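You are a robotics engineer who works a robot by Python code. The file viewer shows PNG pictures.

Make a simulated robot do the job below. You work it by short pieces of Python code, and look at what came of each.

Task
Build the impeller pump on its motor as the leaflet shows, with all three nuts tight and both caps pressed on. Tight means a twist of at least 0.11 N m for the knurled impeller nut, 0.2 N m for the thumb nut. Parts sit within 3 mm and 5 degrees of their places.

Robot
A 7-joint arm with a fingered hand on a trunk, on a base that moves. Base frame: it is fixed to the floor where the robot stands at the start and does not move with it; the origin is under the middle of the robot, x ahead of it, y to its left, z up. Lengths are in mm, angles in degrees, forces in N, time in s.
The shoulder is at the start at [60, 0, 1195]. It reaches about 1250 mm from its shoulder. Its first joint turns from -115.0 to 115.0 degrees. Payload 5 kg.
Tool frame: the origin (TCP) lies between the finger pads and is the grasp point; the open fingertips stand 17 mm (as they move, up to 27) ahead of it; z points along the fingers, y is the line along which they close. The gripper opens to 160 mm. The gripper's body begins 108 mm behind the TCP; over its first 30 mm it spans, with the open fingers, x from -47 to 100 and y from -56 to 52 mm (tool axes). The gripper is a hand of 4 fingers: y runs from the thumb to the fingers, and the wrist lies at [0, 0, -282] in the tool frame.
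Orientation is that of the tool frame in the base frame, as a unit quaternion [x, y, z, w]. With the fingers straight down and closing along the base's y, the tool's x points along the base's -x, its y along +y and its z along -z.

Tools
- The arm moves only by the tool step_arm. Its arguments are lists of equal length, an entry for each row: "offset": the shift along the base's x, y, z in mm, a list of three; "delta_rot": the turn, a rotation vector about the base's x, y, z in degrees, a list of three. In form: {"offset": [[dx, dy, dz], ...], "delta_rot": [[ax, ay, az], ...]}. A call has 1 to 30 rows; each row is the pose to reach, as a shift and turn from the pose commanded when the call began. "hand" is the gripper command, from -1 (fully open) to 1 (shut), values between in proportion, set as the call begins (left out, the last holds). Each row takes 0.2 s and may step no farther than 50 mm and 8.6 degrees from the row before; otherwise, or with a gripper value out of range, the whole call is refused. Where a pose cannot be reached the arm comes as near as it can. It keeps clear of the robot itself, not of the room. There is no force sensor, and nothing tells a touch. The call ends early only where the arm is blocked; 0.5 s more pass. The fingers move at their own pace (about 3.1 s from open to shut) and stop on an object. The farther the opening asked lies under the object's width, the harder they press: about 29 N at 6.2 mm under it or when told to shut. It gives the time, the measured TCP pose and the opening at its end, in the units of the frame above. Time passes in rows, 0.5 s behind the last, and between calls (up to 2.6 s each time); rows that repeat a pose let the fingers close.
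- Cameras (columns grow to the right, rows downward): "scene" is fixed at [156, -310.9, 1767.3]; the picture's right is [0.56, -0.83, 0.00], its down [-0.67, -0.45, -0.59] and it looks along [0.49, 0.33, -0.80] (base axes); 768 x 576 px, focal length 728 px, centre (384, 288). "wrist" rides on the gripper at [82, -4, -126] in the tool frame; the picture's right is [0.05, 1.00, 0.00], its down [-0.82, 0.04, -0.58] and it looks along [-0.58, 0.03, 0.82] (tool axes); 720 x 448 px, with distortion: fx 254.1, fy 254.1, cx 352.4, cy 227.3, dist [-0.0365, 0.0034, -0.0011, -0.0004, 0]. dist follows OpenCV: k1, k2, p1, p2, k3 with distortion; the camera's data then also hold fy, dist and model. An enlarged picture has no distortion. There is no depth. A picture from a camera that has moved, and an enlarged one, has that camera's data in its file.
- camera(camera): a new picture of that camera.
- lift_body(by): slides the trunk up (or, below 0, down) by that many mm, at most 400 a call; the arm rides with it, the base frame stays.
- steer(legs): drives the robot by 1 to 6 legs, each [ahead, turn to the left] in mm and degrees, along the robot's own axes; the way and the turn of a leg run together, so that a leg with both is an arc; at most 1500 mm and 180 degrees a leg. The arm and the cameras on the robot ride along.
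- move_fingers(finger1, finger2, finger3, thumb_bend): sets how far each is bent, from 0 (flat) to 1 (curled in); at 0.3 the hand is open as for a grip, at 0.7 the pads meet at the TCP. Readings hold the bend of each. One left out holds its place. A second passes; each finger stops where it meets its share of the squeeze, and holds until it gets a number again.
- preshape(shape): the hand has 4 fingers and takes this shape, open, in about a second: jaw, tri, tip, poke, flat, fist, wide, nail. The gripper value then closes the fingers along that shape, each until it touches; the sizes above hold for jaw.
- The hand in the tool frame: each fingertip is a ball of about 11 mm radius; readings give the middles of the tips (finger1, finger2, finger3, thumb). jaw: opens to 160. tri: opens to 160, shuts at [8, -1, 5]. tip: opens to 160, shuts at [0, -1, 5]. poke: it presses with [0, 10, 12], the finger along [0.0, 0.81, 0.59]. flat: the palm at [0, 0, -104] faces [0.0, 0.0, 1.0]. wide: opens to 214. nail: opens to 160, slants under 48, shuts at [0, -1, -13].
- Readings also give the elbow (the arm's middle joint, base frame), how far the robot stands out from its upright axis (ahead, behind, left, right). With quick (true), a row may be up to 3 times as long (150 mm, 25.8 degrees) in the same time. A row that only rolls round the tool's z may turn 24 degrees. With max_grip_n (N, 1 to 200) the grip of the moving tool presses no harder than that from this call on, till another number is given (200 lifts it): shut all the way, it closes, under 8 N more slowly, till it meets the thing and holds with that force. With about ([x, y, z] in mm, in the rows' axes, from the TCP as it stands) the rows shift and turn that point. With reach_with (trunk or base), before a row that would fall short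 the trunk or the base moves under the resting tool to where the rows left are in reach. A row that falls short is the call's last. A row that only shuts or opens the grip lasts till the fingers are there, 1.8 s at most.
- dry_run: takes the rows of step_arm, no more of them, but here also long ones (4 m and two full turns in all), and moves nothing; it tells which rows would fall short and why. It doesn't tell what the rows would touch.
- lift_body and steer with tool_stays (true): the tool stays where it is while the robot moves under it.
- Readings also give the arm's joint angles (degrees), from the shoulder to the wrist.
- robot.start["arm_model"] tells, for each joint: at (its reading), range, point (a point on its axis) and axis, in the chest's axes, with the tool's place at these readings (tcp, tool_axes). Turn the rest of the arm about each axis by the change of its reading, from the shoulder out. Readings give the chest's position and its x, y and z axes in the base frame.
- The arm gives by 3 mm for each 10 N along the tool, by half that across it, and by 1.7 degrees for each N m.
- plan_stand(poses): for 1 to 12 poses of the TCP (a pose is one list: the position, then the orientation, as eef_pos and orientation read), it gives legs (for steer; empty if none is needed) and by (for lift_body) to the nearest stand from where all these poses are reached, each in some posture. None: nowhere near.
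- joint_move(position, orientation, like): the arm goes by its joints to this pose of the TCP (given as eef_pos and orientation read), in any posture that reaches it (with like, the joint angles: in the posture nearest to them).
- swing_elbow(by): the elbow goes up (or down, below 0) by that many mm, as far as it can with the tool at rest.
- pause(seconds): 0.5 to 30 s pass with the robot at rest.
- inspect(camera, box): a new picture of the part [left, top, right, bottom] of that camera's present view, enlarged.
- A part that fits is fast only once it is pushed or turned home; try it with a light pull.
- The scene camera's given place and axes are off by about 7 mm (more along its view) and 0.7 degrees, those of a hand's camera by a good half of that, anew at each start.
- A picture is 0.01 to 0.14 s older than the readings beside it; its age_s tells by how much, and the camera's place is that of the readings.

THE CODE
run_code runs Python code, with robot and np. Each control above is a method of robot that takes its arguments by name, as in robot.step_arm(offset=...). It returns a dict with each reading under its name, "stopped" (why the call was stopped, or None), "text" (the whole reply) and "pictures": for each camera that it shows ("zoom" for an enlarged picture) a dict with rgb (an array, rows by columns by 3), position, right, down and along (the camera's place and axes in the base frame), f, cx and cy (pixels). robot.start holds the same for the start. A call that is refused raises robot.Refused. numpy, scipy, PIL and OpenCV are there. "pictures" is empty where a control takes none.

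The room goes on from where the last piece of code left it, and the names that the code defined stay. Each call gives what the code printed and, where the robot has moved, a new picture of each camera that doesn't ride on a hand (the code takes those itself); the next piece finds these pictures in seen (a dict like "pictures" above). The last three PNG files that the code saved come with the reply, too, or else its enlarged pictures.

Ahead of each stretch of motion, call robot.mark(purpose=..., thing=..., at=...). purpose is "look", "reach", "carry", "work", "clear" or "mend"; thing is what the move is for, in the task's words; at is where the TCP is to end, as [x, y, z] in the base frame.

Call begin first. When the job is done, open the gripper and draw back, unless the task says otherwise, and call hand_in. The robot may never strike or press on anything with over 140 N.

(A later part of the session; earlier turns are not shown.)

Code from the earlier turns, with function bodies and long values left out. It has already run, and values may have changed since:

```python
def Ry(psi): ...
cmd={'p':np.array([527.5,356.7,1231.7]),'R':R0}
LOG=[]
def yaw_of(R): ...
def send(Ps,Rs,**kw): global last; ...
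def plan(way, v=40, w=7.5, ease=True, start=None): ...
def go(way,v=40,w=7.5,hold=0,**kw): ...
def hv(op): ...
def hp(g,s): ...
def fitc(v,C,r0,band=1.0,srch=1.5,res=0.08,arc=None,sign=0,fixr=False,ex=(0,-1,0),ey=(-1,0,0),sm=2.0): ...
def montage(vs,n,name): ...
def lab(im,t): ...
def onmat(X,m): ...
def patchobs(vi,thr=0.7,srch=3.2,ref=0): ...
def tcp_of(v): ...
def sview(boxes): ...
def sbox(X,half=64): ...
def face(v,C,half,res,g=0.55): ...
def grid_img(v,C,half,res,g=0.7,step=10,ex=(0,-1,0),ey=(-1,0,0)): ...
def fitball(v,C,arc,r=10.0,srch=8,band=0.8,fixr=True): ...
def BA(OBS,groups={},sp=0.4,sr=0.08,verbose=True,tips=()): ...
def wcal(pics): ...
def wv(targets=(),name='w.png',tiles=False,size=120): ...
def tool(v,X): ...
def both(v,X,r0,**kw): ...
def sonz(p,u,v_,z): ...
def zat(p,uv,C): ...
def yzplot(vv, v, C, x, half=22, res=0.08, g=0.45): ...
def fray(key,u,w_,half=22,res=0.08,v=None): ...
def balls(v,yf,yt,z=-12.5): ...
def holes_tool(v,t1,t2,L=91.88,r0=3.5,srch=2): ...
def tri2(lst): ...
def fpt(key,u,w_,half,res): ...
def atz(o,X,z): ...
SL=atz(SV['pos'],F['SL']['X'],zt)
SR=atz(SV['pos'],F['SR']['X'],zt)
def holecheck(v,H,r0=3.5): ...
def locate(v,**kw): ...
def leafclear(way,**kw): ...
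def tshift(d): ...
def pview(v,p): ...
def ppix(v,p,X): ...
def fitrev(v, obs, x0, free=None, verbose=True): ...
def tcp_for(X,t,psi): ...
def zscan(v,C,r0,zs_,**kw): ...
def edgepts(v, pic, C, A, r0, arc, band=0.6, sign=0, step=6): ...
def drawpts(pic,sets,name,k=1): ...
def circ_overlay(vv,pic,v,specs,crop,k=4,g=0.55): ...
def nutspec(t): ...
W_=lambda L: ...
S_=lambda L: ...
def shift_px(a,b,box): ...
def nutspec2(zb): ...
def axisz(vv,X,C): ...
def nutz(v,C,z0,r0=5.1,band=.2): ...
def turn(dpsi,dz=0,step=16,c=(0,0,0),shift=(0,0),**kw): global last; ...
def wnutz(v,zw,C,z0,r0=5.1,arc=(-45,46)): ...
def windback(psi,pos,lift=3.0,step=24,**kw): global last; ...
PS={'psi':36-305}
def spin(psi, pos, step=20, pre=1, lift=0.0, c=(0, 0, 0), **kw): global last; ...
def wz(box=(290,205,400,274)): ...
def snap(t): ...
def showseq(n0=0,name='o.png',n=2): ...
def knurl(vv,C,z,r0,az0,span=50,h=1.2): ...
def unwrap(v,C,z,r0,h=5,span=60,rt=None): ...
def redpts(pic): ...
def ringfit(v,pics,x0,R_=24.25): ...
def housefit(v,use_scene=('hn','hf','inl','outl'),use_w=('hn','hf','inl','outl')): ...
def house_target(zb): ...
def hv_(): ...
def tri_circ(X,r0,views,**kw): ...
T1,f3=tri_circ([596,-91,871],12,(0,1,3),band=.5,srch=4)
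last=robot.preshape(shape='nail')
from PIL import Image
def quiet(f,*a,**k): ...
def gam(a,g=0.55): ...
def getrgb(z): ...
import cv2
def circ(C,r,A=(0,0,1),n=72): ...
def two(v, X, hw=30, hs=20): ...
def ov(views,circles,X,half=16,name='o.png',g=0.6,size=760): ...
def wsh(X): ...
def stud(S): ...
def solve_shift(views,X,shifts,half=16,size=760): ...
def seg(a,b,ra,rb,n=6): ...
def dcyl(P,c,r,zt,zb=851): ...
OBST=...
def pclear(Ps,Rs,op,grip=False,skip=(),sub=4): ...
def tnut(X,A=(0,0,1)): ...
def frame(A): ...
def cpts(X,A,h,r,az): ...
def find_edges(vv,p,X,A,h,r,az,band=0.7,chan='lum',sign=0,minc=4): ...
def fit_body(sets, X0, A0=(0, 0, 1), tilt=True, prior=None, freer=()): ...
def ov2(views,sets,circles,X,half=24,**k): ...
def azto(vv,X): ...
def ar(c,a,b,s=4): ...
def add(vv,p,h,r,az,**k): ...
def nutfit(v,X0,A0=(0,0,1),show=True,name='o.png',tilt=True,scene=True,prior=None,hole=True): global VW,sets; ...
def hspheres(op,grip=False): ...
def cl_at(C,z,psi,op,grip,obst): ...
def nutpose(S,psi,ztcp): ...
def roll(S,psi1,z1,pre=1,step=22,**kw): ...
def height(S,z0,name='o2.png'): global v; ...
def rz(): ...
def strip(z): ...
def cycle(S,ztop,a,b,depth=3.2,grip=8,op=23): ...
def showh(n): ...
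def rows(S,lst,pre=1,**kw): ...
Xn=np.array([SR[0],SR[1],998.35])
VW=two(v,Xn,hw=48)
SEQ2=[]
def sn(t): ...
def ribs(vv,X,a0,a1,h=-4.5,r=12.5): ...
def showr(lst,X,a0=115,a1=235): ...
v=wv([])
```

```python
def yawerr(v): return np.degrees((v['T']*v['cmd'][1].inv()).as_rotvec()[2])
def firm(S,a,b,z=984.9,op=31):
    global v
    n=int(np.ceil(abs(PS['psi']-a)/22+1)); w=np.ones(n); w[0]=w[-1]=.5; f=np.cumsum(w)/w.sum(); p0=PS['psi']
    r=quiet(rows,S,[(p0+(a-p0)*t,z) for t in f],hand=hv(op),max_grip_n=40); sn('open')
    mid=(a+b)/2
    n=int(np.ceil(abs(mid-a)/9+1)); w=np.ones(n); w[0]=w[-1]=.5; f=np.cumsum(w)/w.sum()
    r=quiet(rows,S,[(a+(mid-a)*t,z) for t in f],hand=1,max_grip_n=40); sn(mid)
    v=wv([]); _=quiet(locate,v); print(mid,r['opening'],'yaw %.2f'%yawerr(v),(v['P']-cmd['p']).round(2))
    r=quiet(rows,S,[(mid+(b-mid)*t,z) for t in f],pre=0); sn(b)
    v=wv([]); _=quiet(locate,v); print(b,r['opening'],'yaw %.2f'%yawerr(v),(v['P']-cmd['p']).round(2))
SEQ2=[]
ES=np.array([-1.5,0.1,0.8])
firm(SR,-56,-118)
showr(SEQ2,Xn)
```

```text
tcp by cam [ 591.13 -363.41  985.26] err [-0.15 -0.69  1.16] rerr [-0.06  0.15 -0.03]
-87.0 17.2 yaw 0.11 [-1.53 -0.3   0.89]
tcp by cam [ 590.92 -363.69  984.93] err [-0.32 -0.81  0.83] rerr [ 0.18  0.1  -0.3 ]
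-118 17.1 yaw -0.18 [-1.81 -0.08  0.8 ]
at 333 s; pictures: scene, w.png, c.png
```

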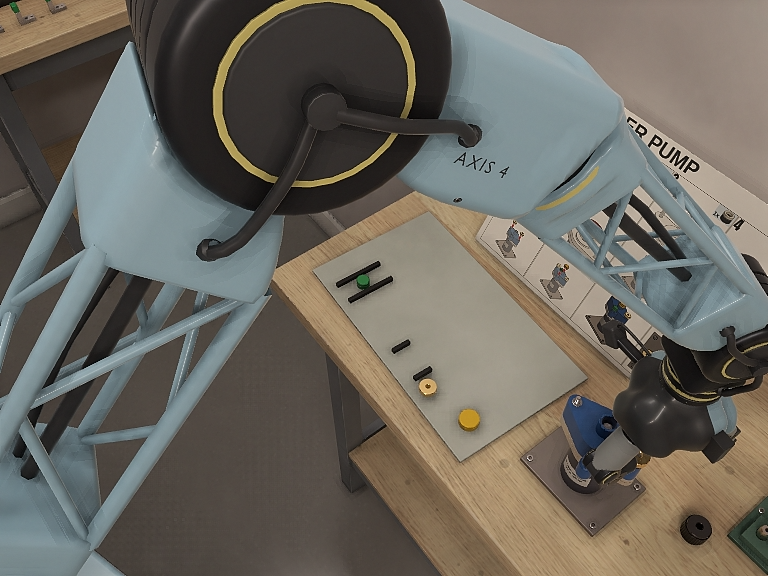

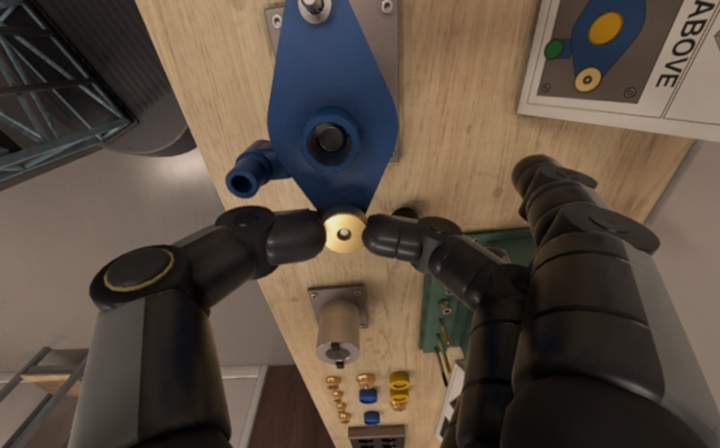

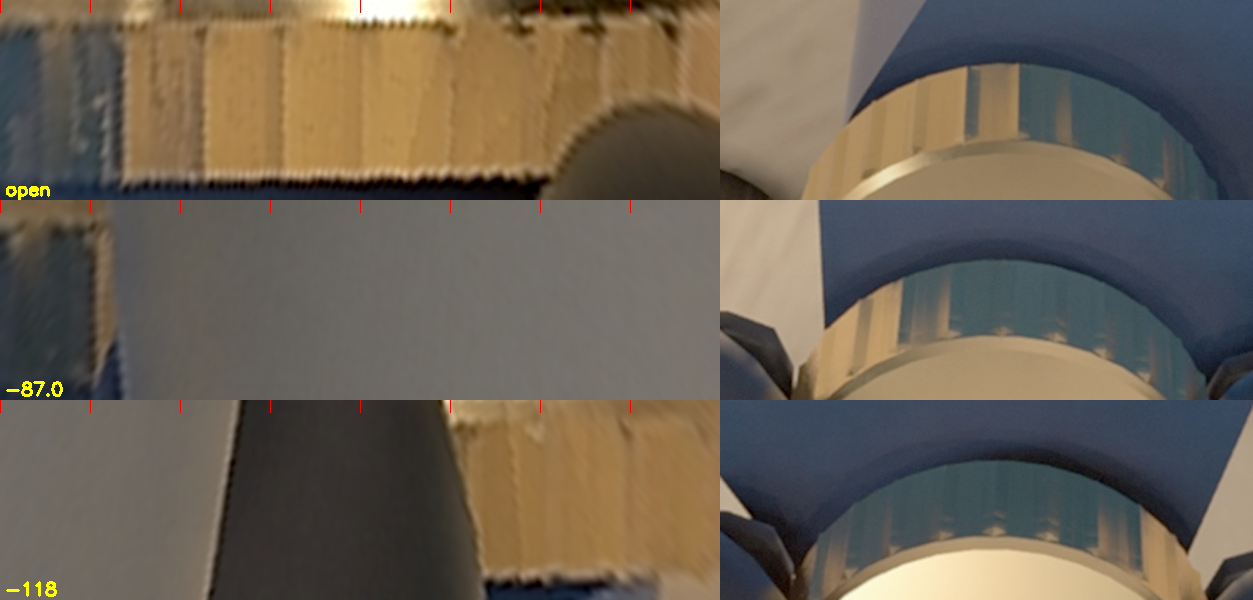

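```python
firm(SR,-56,-118)
showr(SEQ2,Xn)
```

```text
tcp by cam [ 591.12 -364.5   984.66] err [-0.16 -1.77  0.56] rerr [-0.06  0.17  0.07]
-87.0 17.9 yaw 0.06 [-1.19 -0.7   0.77]
tcp by cam [ 589.03 -365.93  984.52] err [-2.21 -3.05  0.42] rerr [-0.1  -0.02 -0.27]
-118 17.2 yaw -0.18 [-2.86 -2.04  0.9 ]
at 341 s; pictures: scene, w.png, c.png
```

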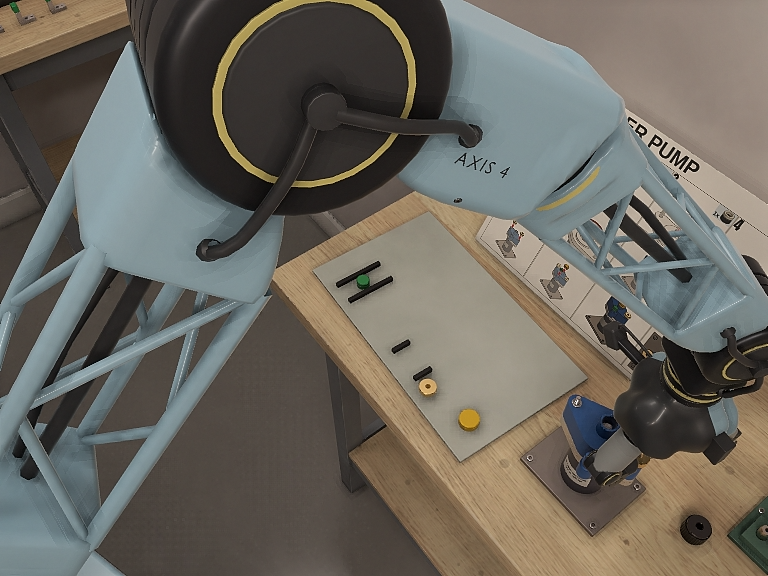

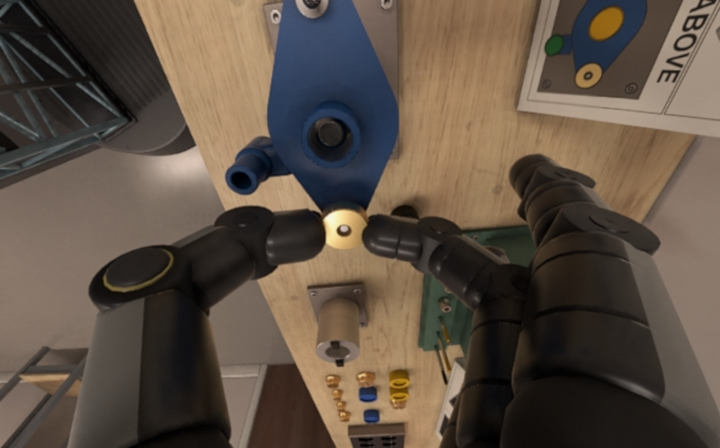

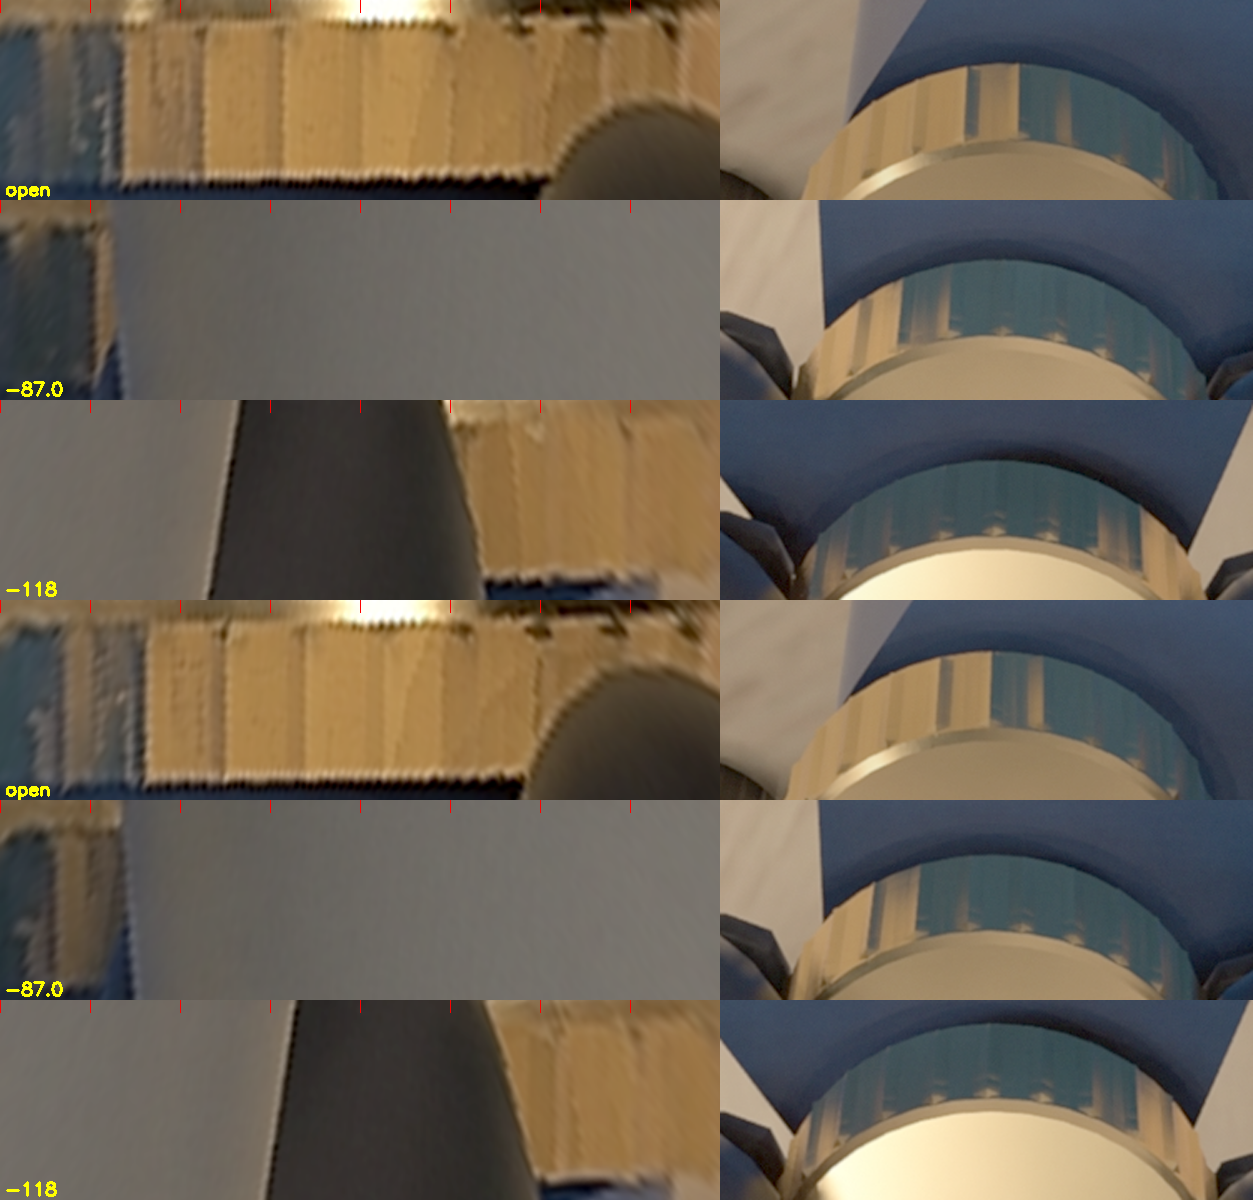

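```python
def meas(n=2):
    Ps=[];Y=[]
    for i in range(n):
        vv=wv([],tiles=True); _=quiet(locate,vv); Ps.append(vv['P']-cmd['p']); Y.append(np.degrees((vv['T']*cmd['R'].inv()).as_rotvec()))
    return np.mean(Ps,0),np.mean(Y,0),vv
e0,y0,v0=quiet(meas); q0=np.array(last['joint angles']); zg=rz()
r=send([cmd['p'].copy()],[cmd['R']],hand=hv(31),max_grip_n=40)
e1,y1,v=quiet(meas); q1=np.array(last['joint angles']); sn('rel')
print(e0,y0);print(e1,y1);print('spring',e1-e0,y1-y0,q1-q0)
showr(SEQ2[-4:],Xn)
```

```text
t 348.1 stop None pos [590.6, -362.6, 984.7] err [-0.64  0.28  0.6 ] rerr [-0.16  0.04 -0.25] open 31.6 q [21.9, 34.2, -16.0, 106.1, 13.2, 41.4, -17.1]
   tips [[29.4, 122.9, -13.5], [0.3, 25.5, -11.5], [-30.3, 123.0, -13.4], [-0.2, -27.8, -13.8]]
[-2.96 -2.28  0.91] [-0.1   0.02 -0.24]
[-2.    0.28  0.9 ] [-0.18  0.08 -0.14]
spring [ 0.97  2.56 -0.01] [-0.08  0.06  0.11] [-0.3 -0.1 -0.1  0.1 -0.1 -0.2  0.3]
at 348 s; pictures: scene, w.png, c.png
```

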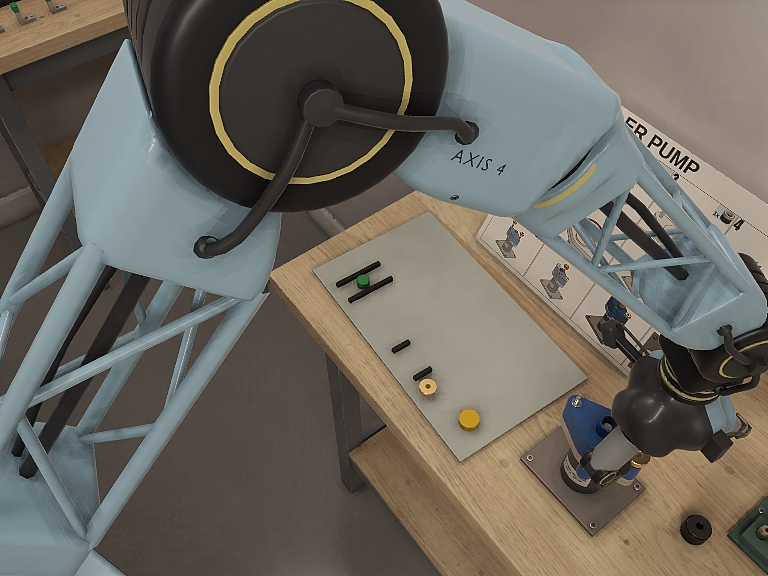

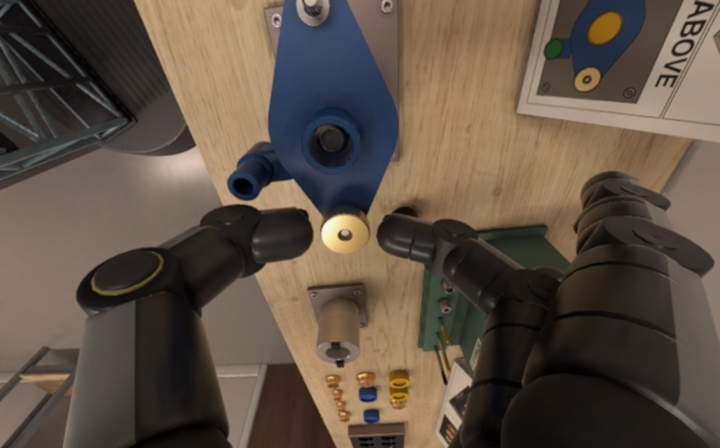

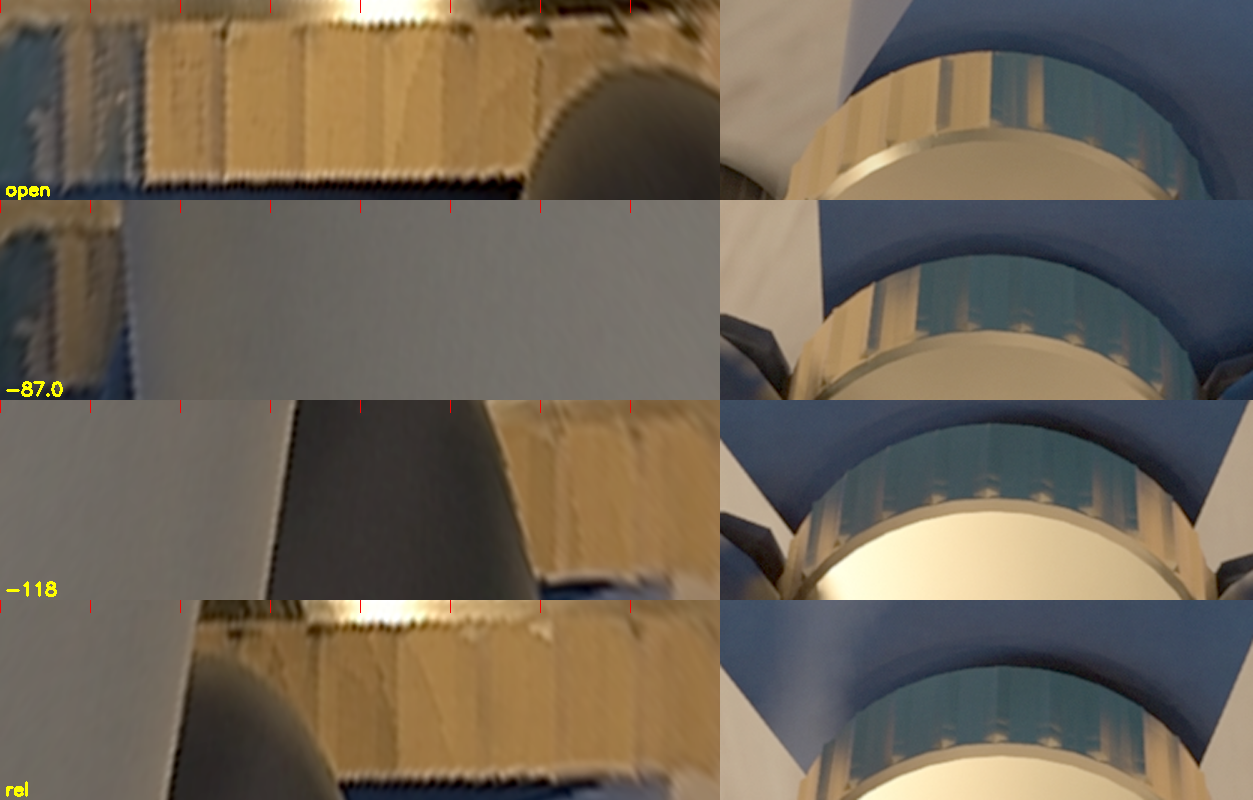

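```python
ims=[gam(z['rgb']) for z in (SEQ2[2][1],zg,SEQ2[-1][1])]
Image.fromarray(np.vstack([i[60:400] for i in ims])).save('c.png')
for L in LOG[-14:]:
    print(type(L), (L.keys() if isinstance(L,dict) else len(L)))
    break
print(LOG[-1] if not isinstance(LOG[-1],dict) else '')
```

```text
<class 'tuple'> 3
(array([ 591.24, -362.88,  984.1 ]), Rotation.from_matrix(array([[ 0.47,  0.88,  0.  ],
                            [ 0.88, -0.47,  0.  ],
                            [ 0.  ,  0.  , -1.  ]])), {'stopped': None, 'text': "t: 348.1\neef_pos: [590.6, -362.6, 984.7]\norientation: [0.858, 0.513, -0.001, 0.001]\nopening: 31.6\nshape: nail\nbend: [0.03, 0.67, 0.03, 0.52]\nfingertips: [[29.4, 122.9, -13.5], [0.3, 25.5, -11.5], [-30.3, 123.0, -13.4], [-0.2, -27.8, -13.8]]\njoint angles: [21.9, 34.2, -16.0, 106.1, 13.2, 41.4, -17.1]\nelbow: [345.1, -130.5, 1585.5]\njoints allow a turn about the tool's z of: [230.0, -220.0]\ntrunk travel left (down, up): [-550.0, 440.0]\nrobot x, y, heading: [0.8, -2.0, 0.0]\nstands out: [732.0, 310.0, 350.0, 464.0]\nchest position: [-0.1, -0.4, 1195.2]\nchest axes: [[1.0, 0.0001, -0.0001], [-0.0001, 1.0, 0.0001], [0.0001, -0.0001, 1.0]]", 't': 348.1, 'eef_pos': [590.6, -362.6, 984.7], 'orientation': [0.858, 0.513, -0.001, 0.001], 'opening': 31.6, 'shape': 'nail', 'bend': [0.03, 0.67, 0.03, 0.52], 'fingertips': [[29.4, 122.9, -13.5], [0.3, 25.5, -11.5], [-30.3, 123.0, -13.4], [-0.2, -27.8, -13.8]], 'joint angles': [21.9, 34.2, -16.0, 106.1, 13.2, 41.4, -17.1], 'elbow': [345.1, -130.5, 1585.5], "joints allow a turn about the tool's z of": [230.0, -220.0], 'trunk travel left (down, up)': [-550.0, 440.0], 'robot x, y, heading': [0.8, -2.0, 0.0], 'stands out': [732.0, 310.0, 350.0, 464.0], 'chest position': [-0.1, -0.4, 1195.2], 'chest axes': [[1.0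, 0.0001, -0.0001], [-0.0001, 1.0, 0.0001], [0.0001, -0.0001, 1.0]]})
at 348 s; pictures: c.png
```

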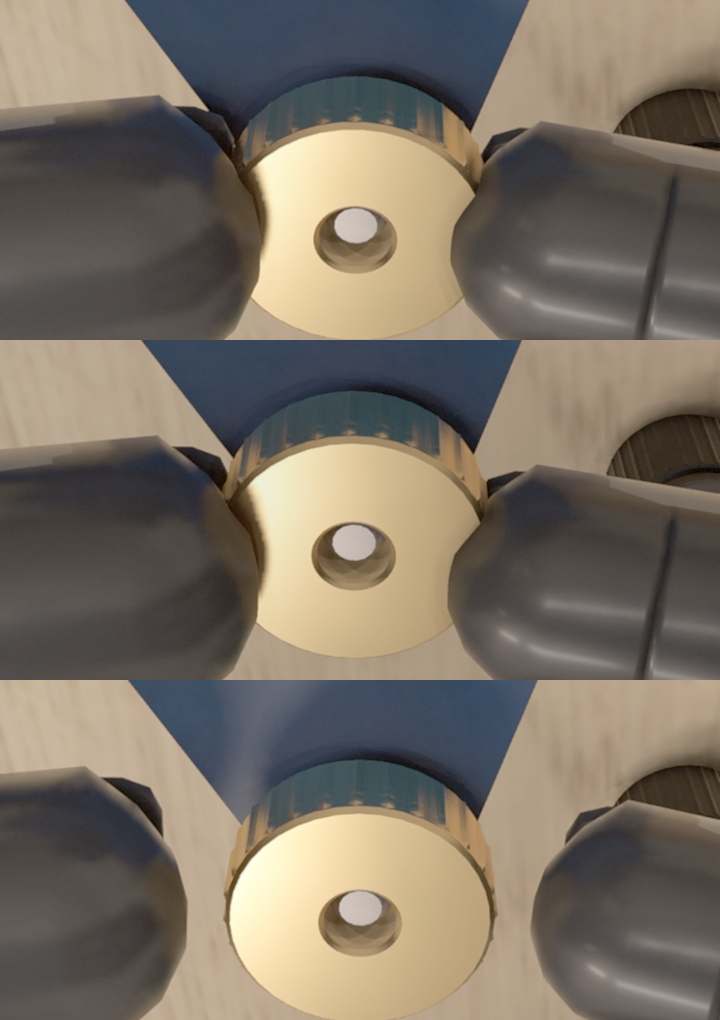

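```python
Xn=np.array([SR[0],SR[1],997.8])
ES=np.array([-1.7,0.15,0.8])
r=rows(SR,[(-108,984.7),(-87,984.7),(-66,984.7),(-56,984.7)],pre=0)
v=wv([],tiles=True); _=locate(v)
SEQ2=[]; sn('open')
X2,A2=nutfit(v,Xn,tilt=False,prior=[0.02,0.02,5],name='o.png')
print(yawerr(v))
```

```text
t 349.5 stop None pos [591.1, -362.3, 984.9] err [-0.33  0.32  1.  ] rerr [ 0.06  0.36 -0.05] open 31.4 q [33.5, 33.4, -0.9, 105.9, 0.5, 40.9, -68.8]
   tips [[29.6, 124.5, -15.2], [0.3, 25.5, -11.5], [-30.1, 124.9, -15.5], [-0.2, -27.8, -13.8]]
tcp by cam [ 591.26 -362.57  985.72] err [-0.17  0.05  1.82] rerr [0.01 0.19 0.19]
located n 14 d [-1.23 -0.13 -0.42  0.04  0.02 -0.15] sd [0.38 0.27 0.31] rms 0.61 tcp [ 589.81 -362.73  985.24] err [-1.62 -0.11  1.34] rerr [0.05 0.22 0.04]
nut [ 589.47 -362.46  997.28] tilt [0. 0.] sd [0.02 0.02 0.1 ] res 0.033 [0, 0, 0, 20, 31] tool [  0.45  -0.16 -12.04]
0.04387002617399349
at 350 s; pictures: scene, w.png, o.png
```

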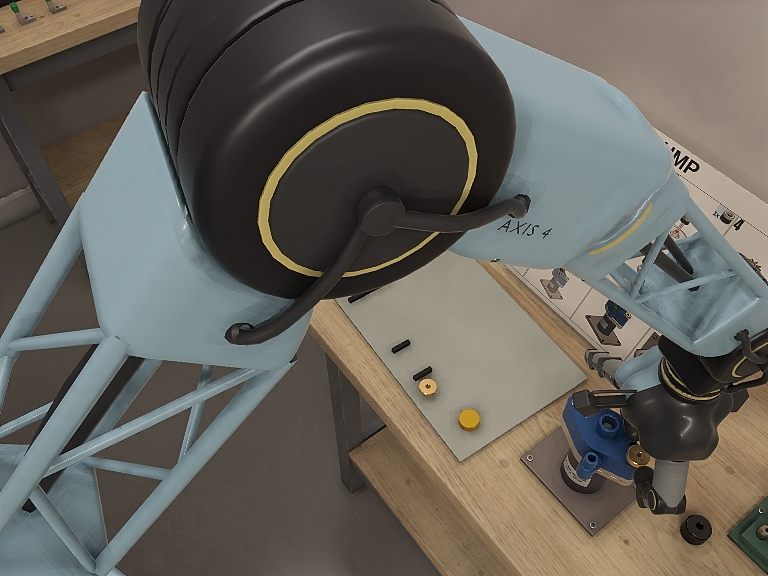

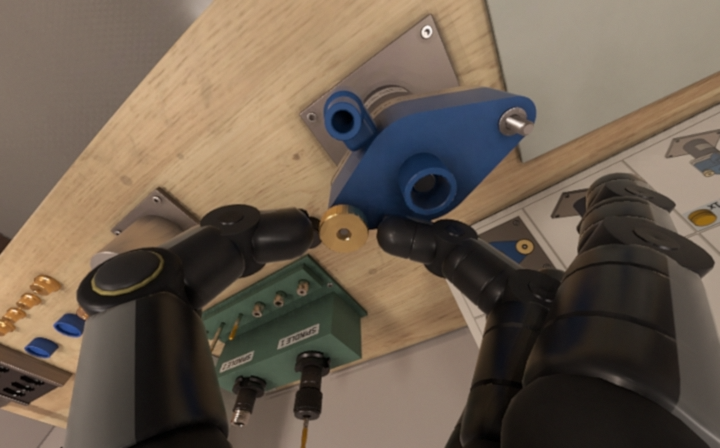

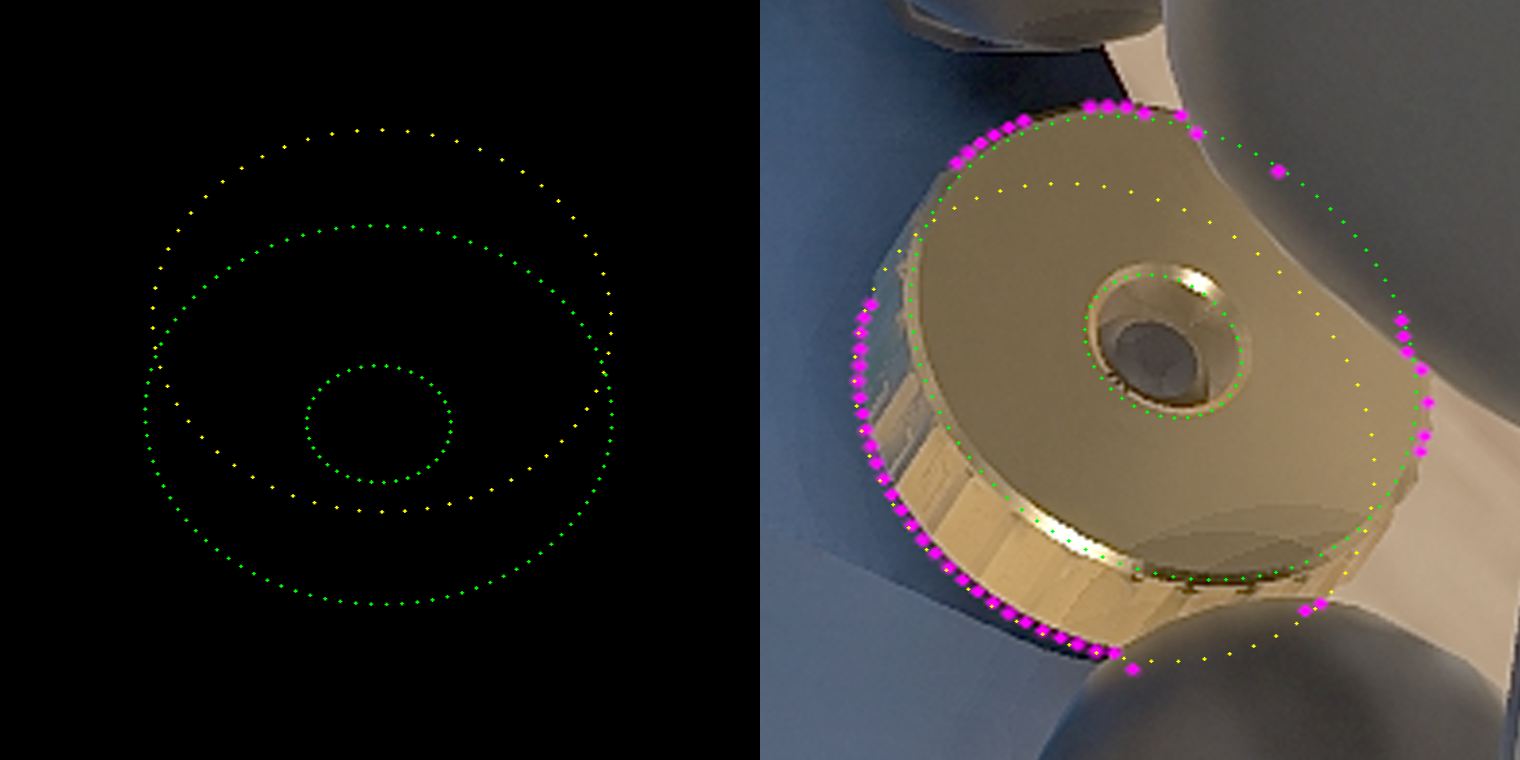

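```python
def st(a,pre=0,S=None,z=984.7,**kw):
    global v
    S=SR if S is None else S
    p0=PS['psi']; n=int(np.ceil(abs(a-p0)/8)); 
    r=quiet(rows,S,[(p0+(a-p0)*(i+1)/n,z) for i in range(n)],pre=pre,**kw); sn(a)
    v=wv([]); _=quiet(locate,v)
    print(a,'t',r['t'],'open',r['opening'],'rot',np.degrees((v['T']*cmd['R'].inv()).as_rotvec()).round(2),'err',(v['P']-cmd['p']).round(2),'nut in tool',tool(v,np.r_[S[:2],Xn[2]]).round(2),r['joint angles'])
st(-66,pre=1,hand=1,max_grip_n=40)
st(-76)
st(-86)
showr(SEQ2,Xn)
```

```text
tcp by cam [ 591.66 -363.62  985.26] err [ 0.21 -0.96  1.36] rerr [0.08 0.06 0.15]
-66 t 351.3 open 17.9 rot [0.12 0.15 0.18] err [-1.23 -0.28  1.4 ] nut in tool [  0.62  -0.57 -12.5 ] [31.8, 33.5, -3.2, 105.9, 2.7, 40.9, -60.6]
tcp by cam [ 592.06 -363.18  985.88] err [ 0.59 -0.47  1.98] rerr [0.11 0.17 0.15]
-76 t 353.2 open 17.0 rot [0.2  0.24 0.22] err [-1.42  0.39  1.91] nut in tool [ -0.11  -0.66 -11.99] [30.0, 33.5, -5.6, 105.9, 4.8, 41.1, -52.5]
tcp by cam [ 591.64 -363.71  986.  ] err [ 0.16 -0.95  2.1 ] rerr [-0.1   0.22  0.72]
-86 t 355.3 open 16.9 rot [-0.05  0.27  0.72] err [-1.36 -0.28  1.94] nut in tool [  0.45  -0.66 -11.95] [28.0, 33.7, -8.1, 105.9, 6.5, 41.1, -44.4]
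at 355 s; pictures: scene, w.png, c.png
```

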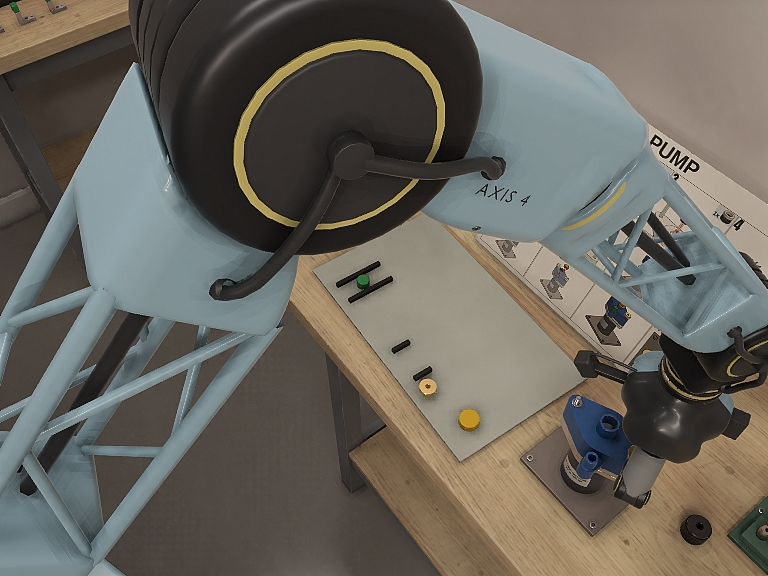

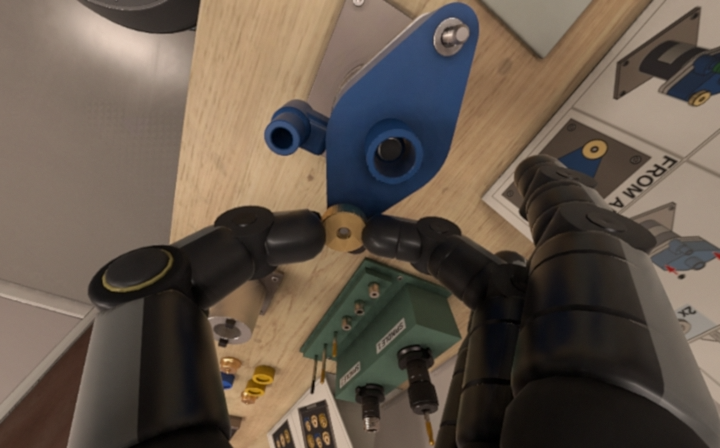

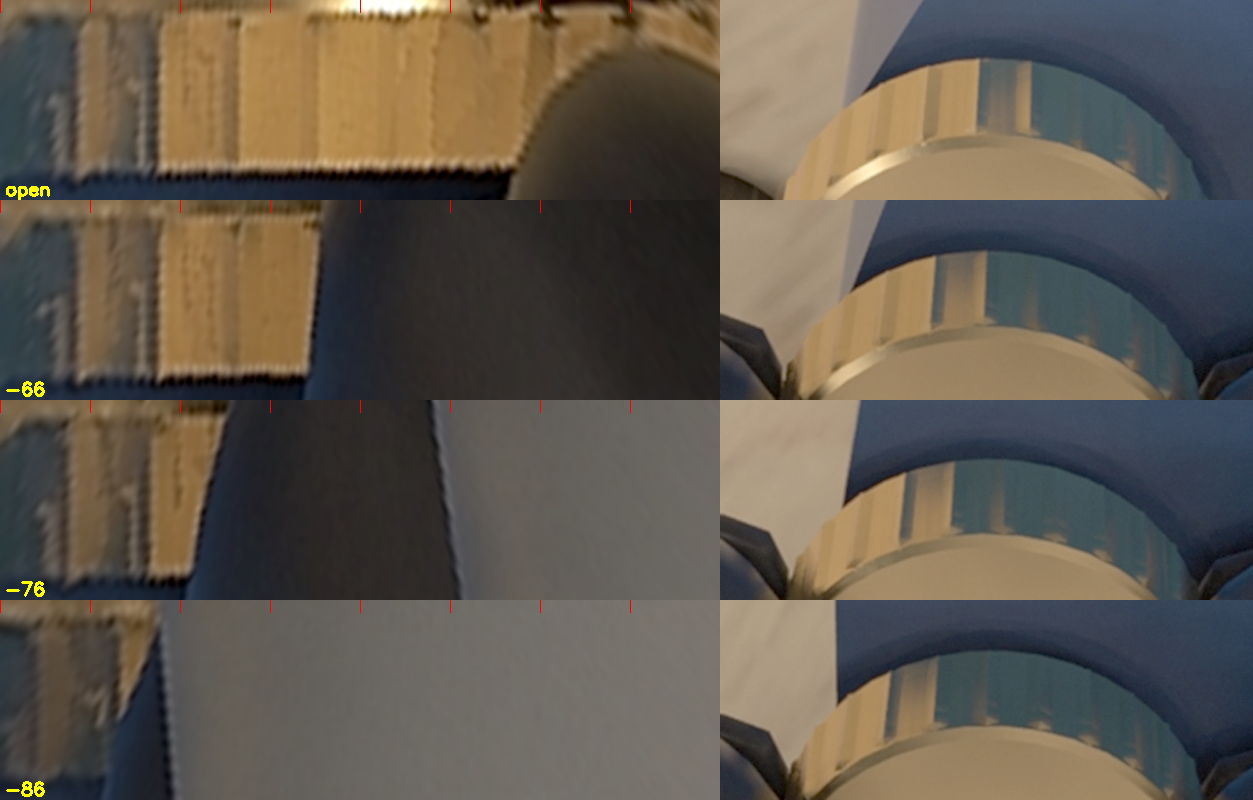

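```python
st(-96)
y0=np.degrees((v['T']*cmd['R'].inv()).as_rotvec()); e0=v['P']-cmd['p']
r=send([cmd['p'].copy()],[cmd['R']],hand=hv(31),max_grip_n=40)
sn('rel'); v=wv([]); _=quiet(locate,v)
y1=np.degrees((v['T']*cmd['R'].inv()).as_rotvec()); e1=v['P']-cmd['p']
print('spring',(e1-e0).round(2),(y1-y0).round(2),'N m',round((y0-y1)[2]/1.7,2))
showr(SEQ2[-4:],Xn)
```

```text
tcp by cam [ 591.72 -364.77  985.95] err [ 0.25 -1.95  2.05] rerr [-0.25 -0.05  0.84]
-96 t 358.8 open 17.0 rot [-0.15  0.07  0.89] err [-1.8  -0.26  1.81] nut in tool [  0.39  -0.25 -12.09] [26.2, 33.8, -10.5, 106.0, 8.6, 41.0, -36.3]
t 361.4 stop None pos [591.0, -363.3, 985.1] err [-0.48 -0.48  1.2 ] rerr [-0.08  0.09 -0.  ] open 32.0 q [26.1, 33.8, -10.6, 106.1, 8.8, 40.8, -35.7]
   tips [[29.7, 122.4, -12.7], [-0.1, 26.0, -11.7], [-29.8, 118.4, -9.3], [-0.4, -28.8, -13.6]]
tcp by cam [ 590.11 -365.12  985.49] err [-1.37 -2.3   1.59] rerr [-0.21 -0.06 -0.02]
spring [-0.07 -0.7  -0.87] [ 0.01 -0.12 -0.88] N m 0.52
at 361 s; pictures: scene, w.png, c.png
```

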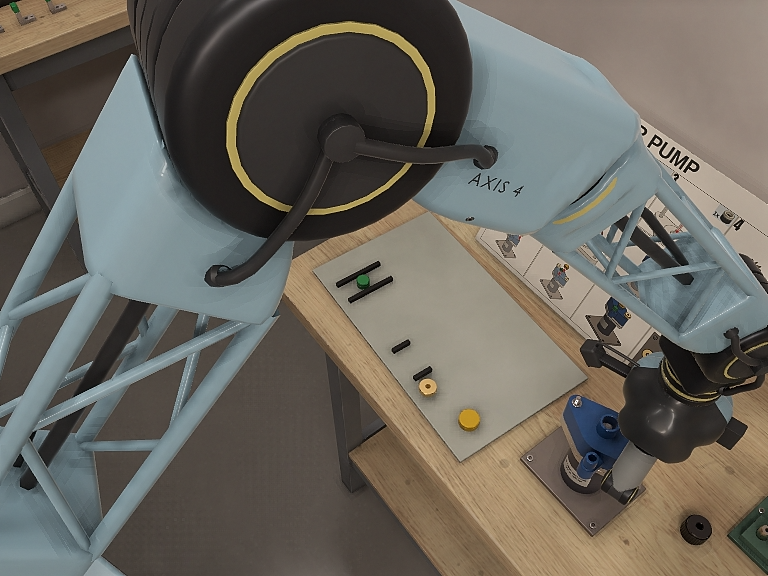

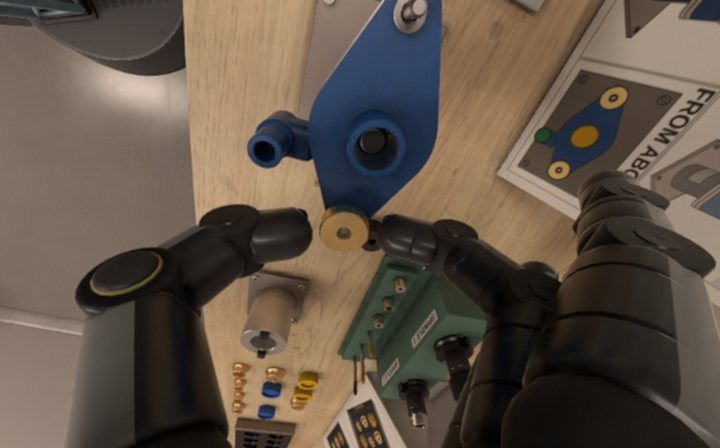

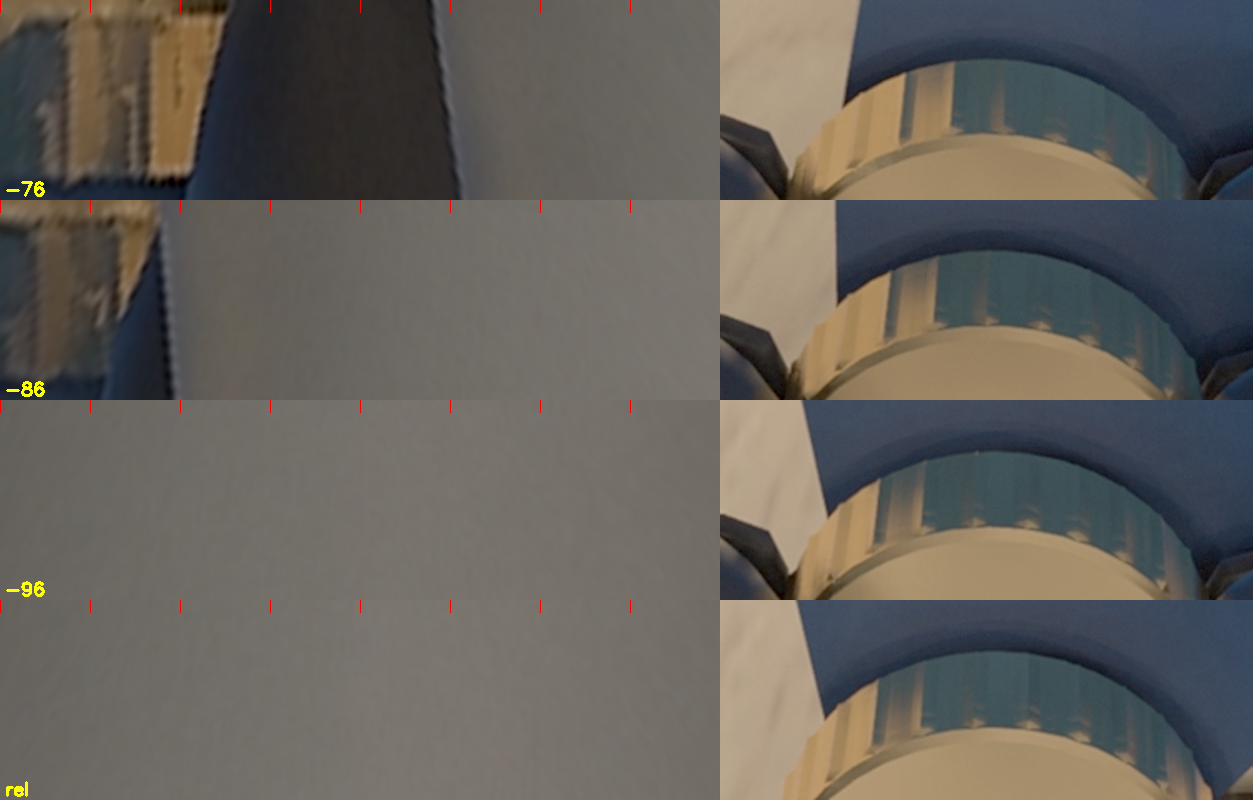

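```python
OBST['SR']=(SR,12.8,997.8)
ob={k:OBST[k] for k in('inlet','outlet','SR','h0','h1','h2')}
for psi_ in (-35,-40,-45,-50,-55,-60,-150,-155,-160,-165,-170,-175):
    print(psi_,[cl_at(SL,z,psi_,16,True,ob) for z in (999.5,994.5)],cl_at(SL,994.5,psi_,23,False,ob),cl_at(SL,984.8,psi_,17,True,ob),cl_at(SL,984.8,psi_,32,False,ob))
psi=-90
tgt=np.array([T1[0],T1[1],877.5])-Ry(psi).apply([0,-0.8,0])-np.array([-1.4,0.3,0.3])
p0=cmd['p'].copy()
way=[(p0+[0,0,18],None),(p0+[0,12,42],Ry(-96)),(np.array([597,-215,1030.]),Ry(-92)),(tgt+[0,-22,90],Ry(psi)),(tgt+[0,0,22],Ry(psi)),(tgt,Ry(psi))]
Ps,Rs=plan(way,v=38,w=8)
print(len(Ps),leafclear(way),pclear(Ps[1:],Rs[1:],25))
print(np.c_[np.round(Ps),[round(yaw_of(R)) for R in Rs]])
```

```text
-35 [(2.1, 'inlet'), (-2.5, 'inlet')] (-3.5, 'inlet') (-11.2, 'inlet') (-13.0, 'inlet')
-40 [(2.9, 'inlet'), (-1.4, 'inlet')] (-2.3, 'inlet') (-9.0, 'inlet') (-9.8, 'inlet')
-45 [(4.1, 'inlet'), (0.1, 'inlet')] (-0.6, 'inlet') (-5.9, 'inlet') (-6.1, 'inlet')
-50 [(5.7, 'inlet'), (2.1, 'inlet')] (1.5, 'inlet') (-2.6, 'inlet') (-2.5, 'inlet')
-55 [(7.5, 'inlet'), (4.4, 'inlet')] (3.8, 'inlet') (0.7, 'inlet') (1.0, 'inlet')
-60 [(9.4, 'inlet'), (6.7, 'inlet')] (6.3, 'inlet') (3.9, 'inlet') (4.3, 'inlet')
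-150 [(14.7, 'inlet'), (13.1, 'inlet')] (12.9, 'inlet') (12.1, 'inlet') (12.4, 'inlet')
-155 [(12.7, 'inlet'), (10.7, 'inlet')] (10.4, 'inlet') (9.3, 'inlet') (9.6, 'inlet')
-160 [(10.6, 'inlet'), (8.2, 'inlet')] (7.9, 'inlet') (6.2, 'inlet') (6.5, 'inlet')
-165 [(5.2, 'SR'), (4.8, 'SR')] (5.2, 'inlet') (3.0, 'inlet') (3.2, 'inlet')
-170 [(-2.4, 'SR'), (-3.0, 'SR')] (2.7, 'inlet') (-4.5, 'SR') (-0.2, 'inlet')
-175 [(-9.5, 'SR'), (-10.5, 'SR')] (0.4, 'inlet') (-11.4, 'SR') (-3.8, 'inlet')
13 91.8 (1.0, 'SR', 1, [0.0, 23.0, -11.0])
[[ 591. -363.  996.  -96.]
 [ 591. -353. 1021.  -96.]
 [ 593. -321. 1027.  -95.]
 [ 594. -286. 1028.  -94.]
 [ 596. -250. 1029.  -93.]
 [ 597. -215. 1030.  -92.]
 [ 597. -184. 1012.  -91.]
 [ 598. -154.  994.  -91.]
 [ 598. -123.  976.  -90.]
 [ 599. -103.  949.  -90.]
 [ 599.  -92.  915.  -90.]
 [ 599.  -87.  890.  -90.]
 [ 599.  -87.  877.  -90.]]
at 361 s; pictures: none, as the robot has not moved
```

```python
robot.mark(purpose='reach',thing='thumb nut',at=[float(x) for x in tgt])
r=go(way,v=38,w=8)
PS['psi']=psi
v=wv([]); _=locate(v)
Xn=np.array([T1[0],T1[1],870.8])
X1,A1=nutfit(v,Xn,tilt=False,prior=[2,2,0.1])
```

```text
t 364.7 stop None pos [597.4, -88.2, 878.9] err [-1.29 -0.97  1.7 ] rerr [ 0.08 -0.08 -0.  ] open 32.3 q [4.7, 36.5, -5.5, 121.5, 8.5, 22.3, -17.0]
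   tips [[30.0, 124.8, -15.2], [-0.1, 26.0, -11.7], [-30.4, 125.8, -14.6], [-0.4, -28.8, -13.6]]
tcp by cam [597.63 -88.75 879.11] err [-1.05 -1.52  1.91] rerr [-0.06 -0.19 -0.07]
located n 12 d [-1.01  0.53  0.68 -0.    0.13  0.02] sd [0.42 0.32 0.41] rms 0.30 tcp [596.36 -88.22 879.78] err [-2.33 -1.    2.58] rerr [-0.07 -0.06 -0.05]
nut [596.49 -87.01 870.72] tilt [0. 0.] sd [0.02 0.03 0.06] res 0.029 [23, 34, 13, 31, 19] tool [1.23 0.12 9.05]
at 365 s; pictures: scene, w.png, o.png
```

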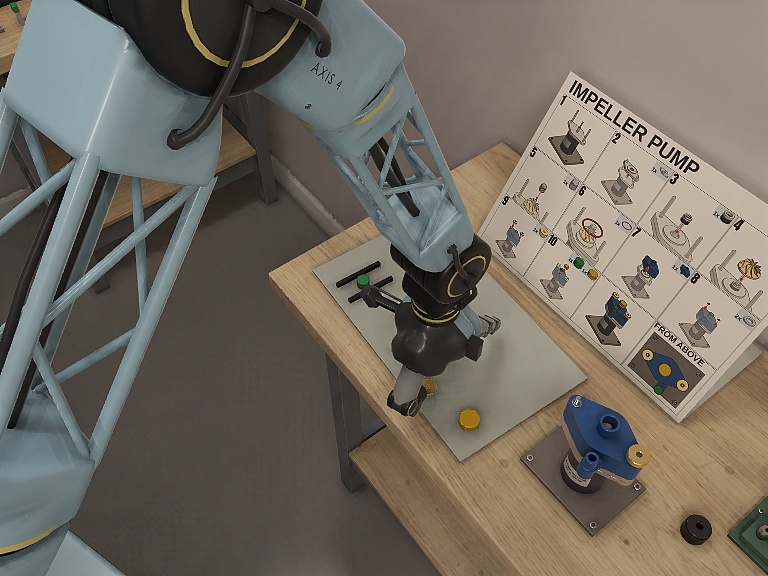

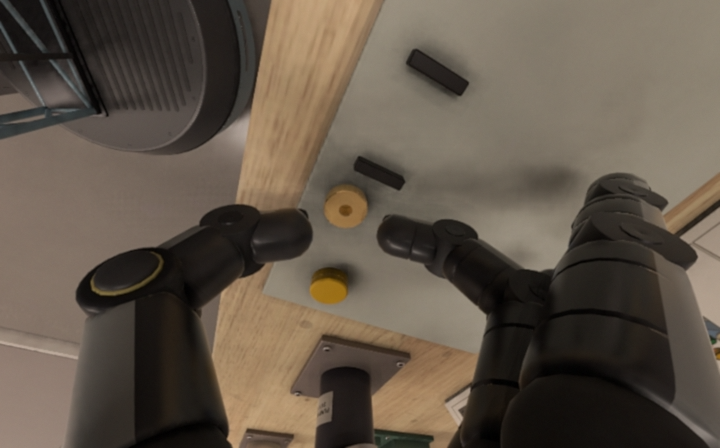

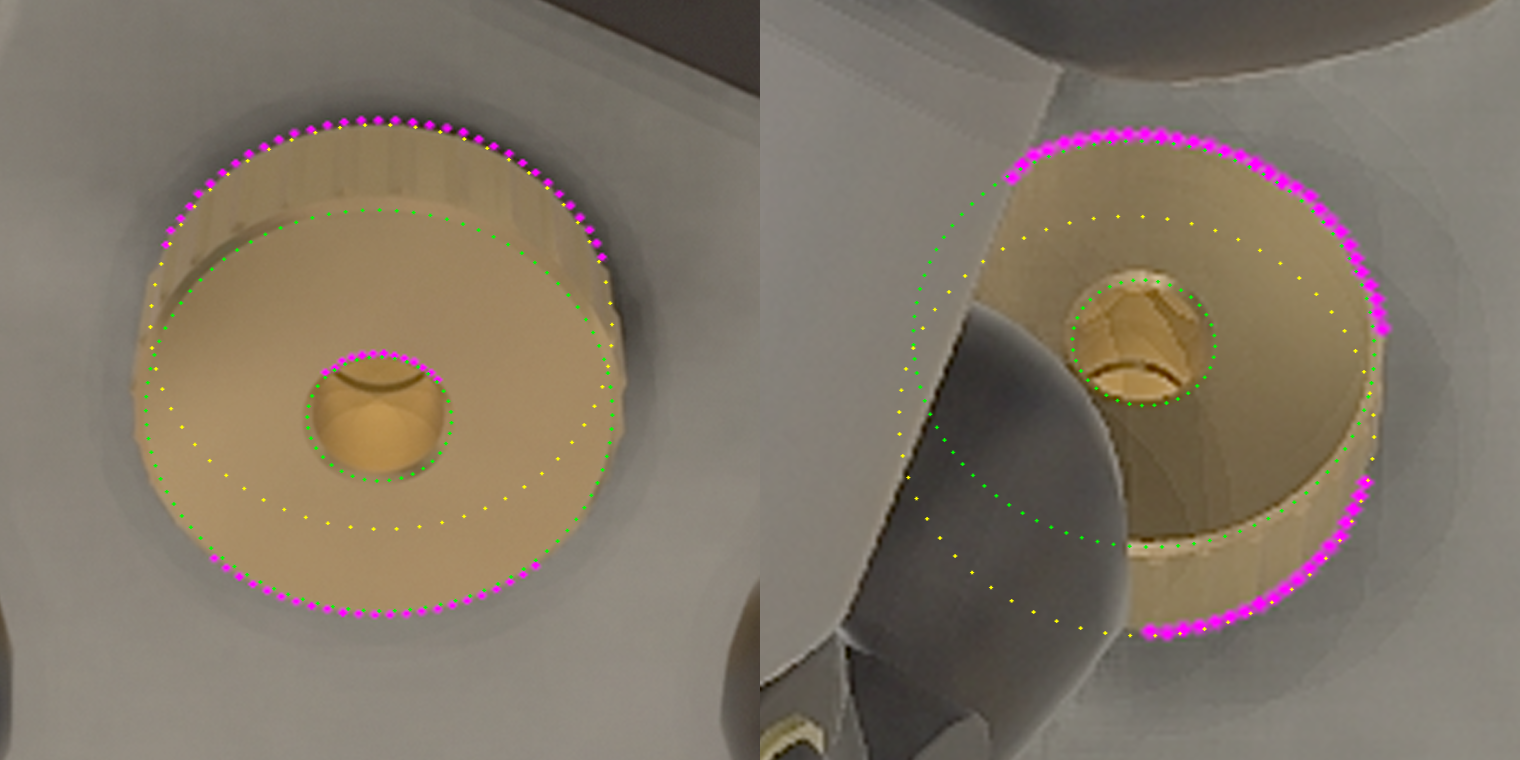

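```python
t=tool(v,X1)
p=cmd['p']+tshift([(t[0]+0.2)*0.8,(t[1]+0.8)*0.8,0]); p[2]=865.9
r=go([(p,None)],v=5,hand=hv(25))
v=wv([]); _=locate(v)
X1,A1=nutfit(v,X1,tilt=False,prior=[2,2,0.1])
```

```text
t 366.1 stop None pos [599.4, -86.1, 867.2] err [-0.02 -0.01  1.3 ] rerr [-0.08 -0.08 -0.  ] open 23.3 q [4.6, 37.9, -5.2, 121.2, 8.7, 21.2, -16.8]
   tips [[29.6, 124.3, -14.4], [0.1, 23.3, -12.7], [-30.4, 125.8, -14.6], [0.8, -25.4, -13.9]]
tcp by cam [597.41 -86.96 866.81] err [-2.01 -0.88  0.91] rerr [-0.07 -0.12 -0.04]
located n 11 d [ 0.71  0.81 -0.25 -0.01  0.03  0.03] sd [0.43 0.36 0.44] rms 0.38 tcp [598.08 -86.18 866.58] err [-1.34 -0.1   0.68] rerr [-0.08 -0.09 -0.01]
nut [596.21 -87.11 871.05] tilt [0. 0.] sd [0.02 0.05 0.08] res 0.025 [23, 34, 13, 25, 18] tool [-0.93 -1.87 -4.48]
at 366 s; pictures: scene, w.png, o.png
```

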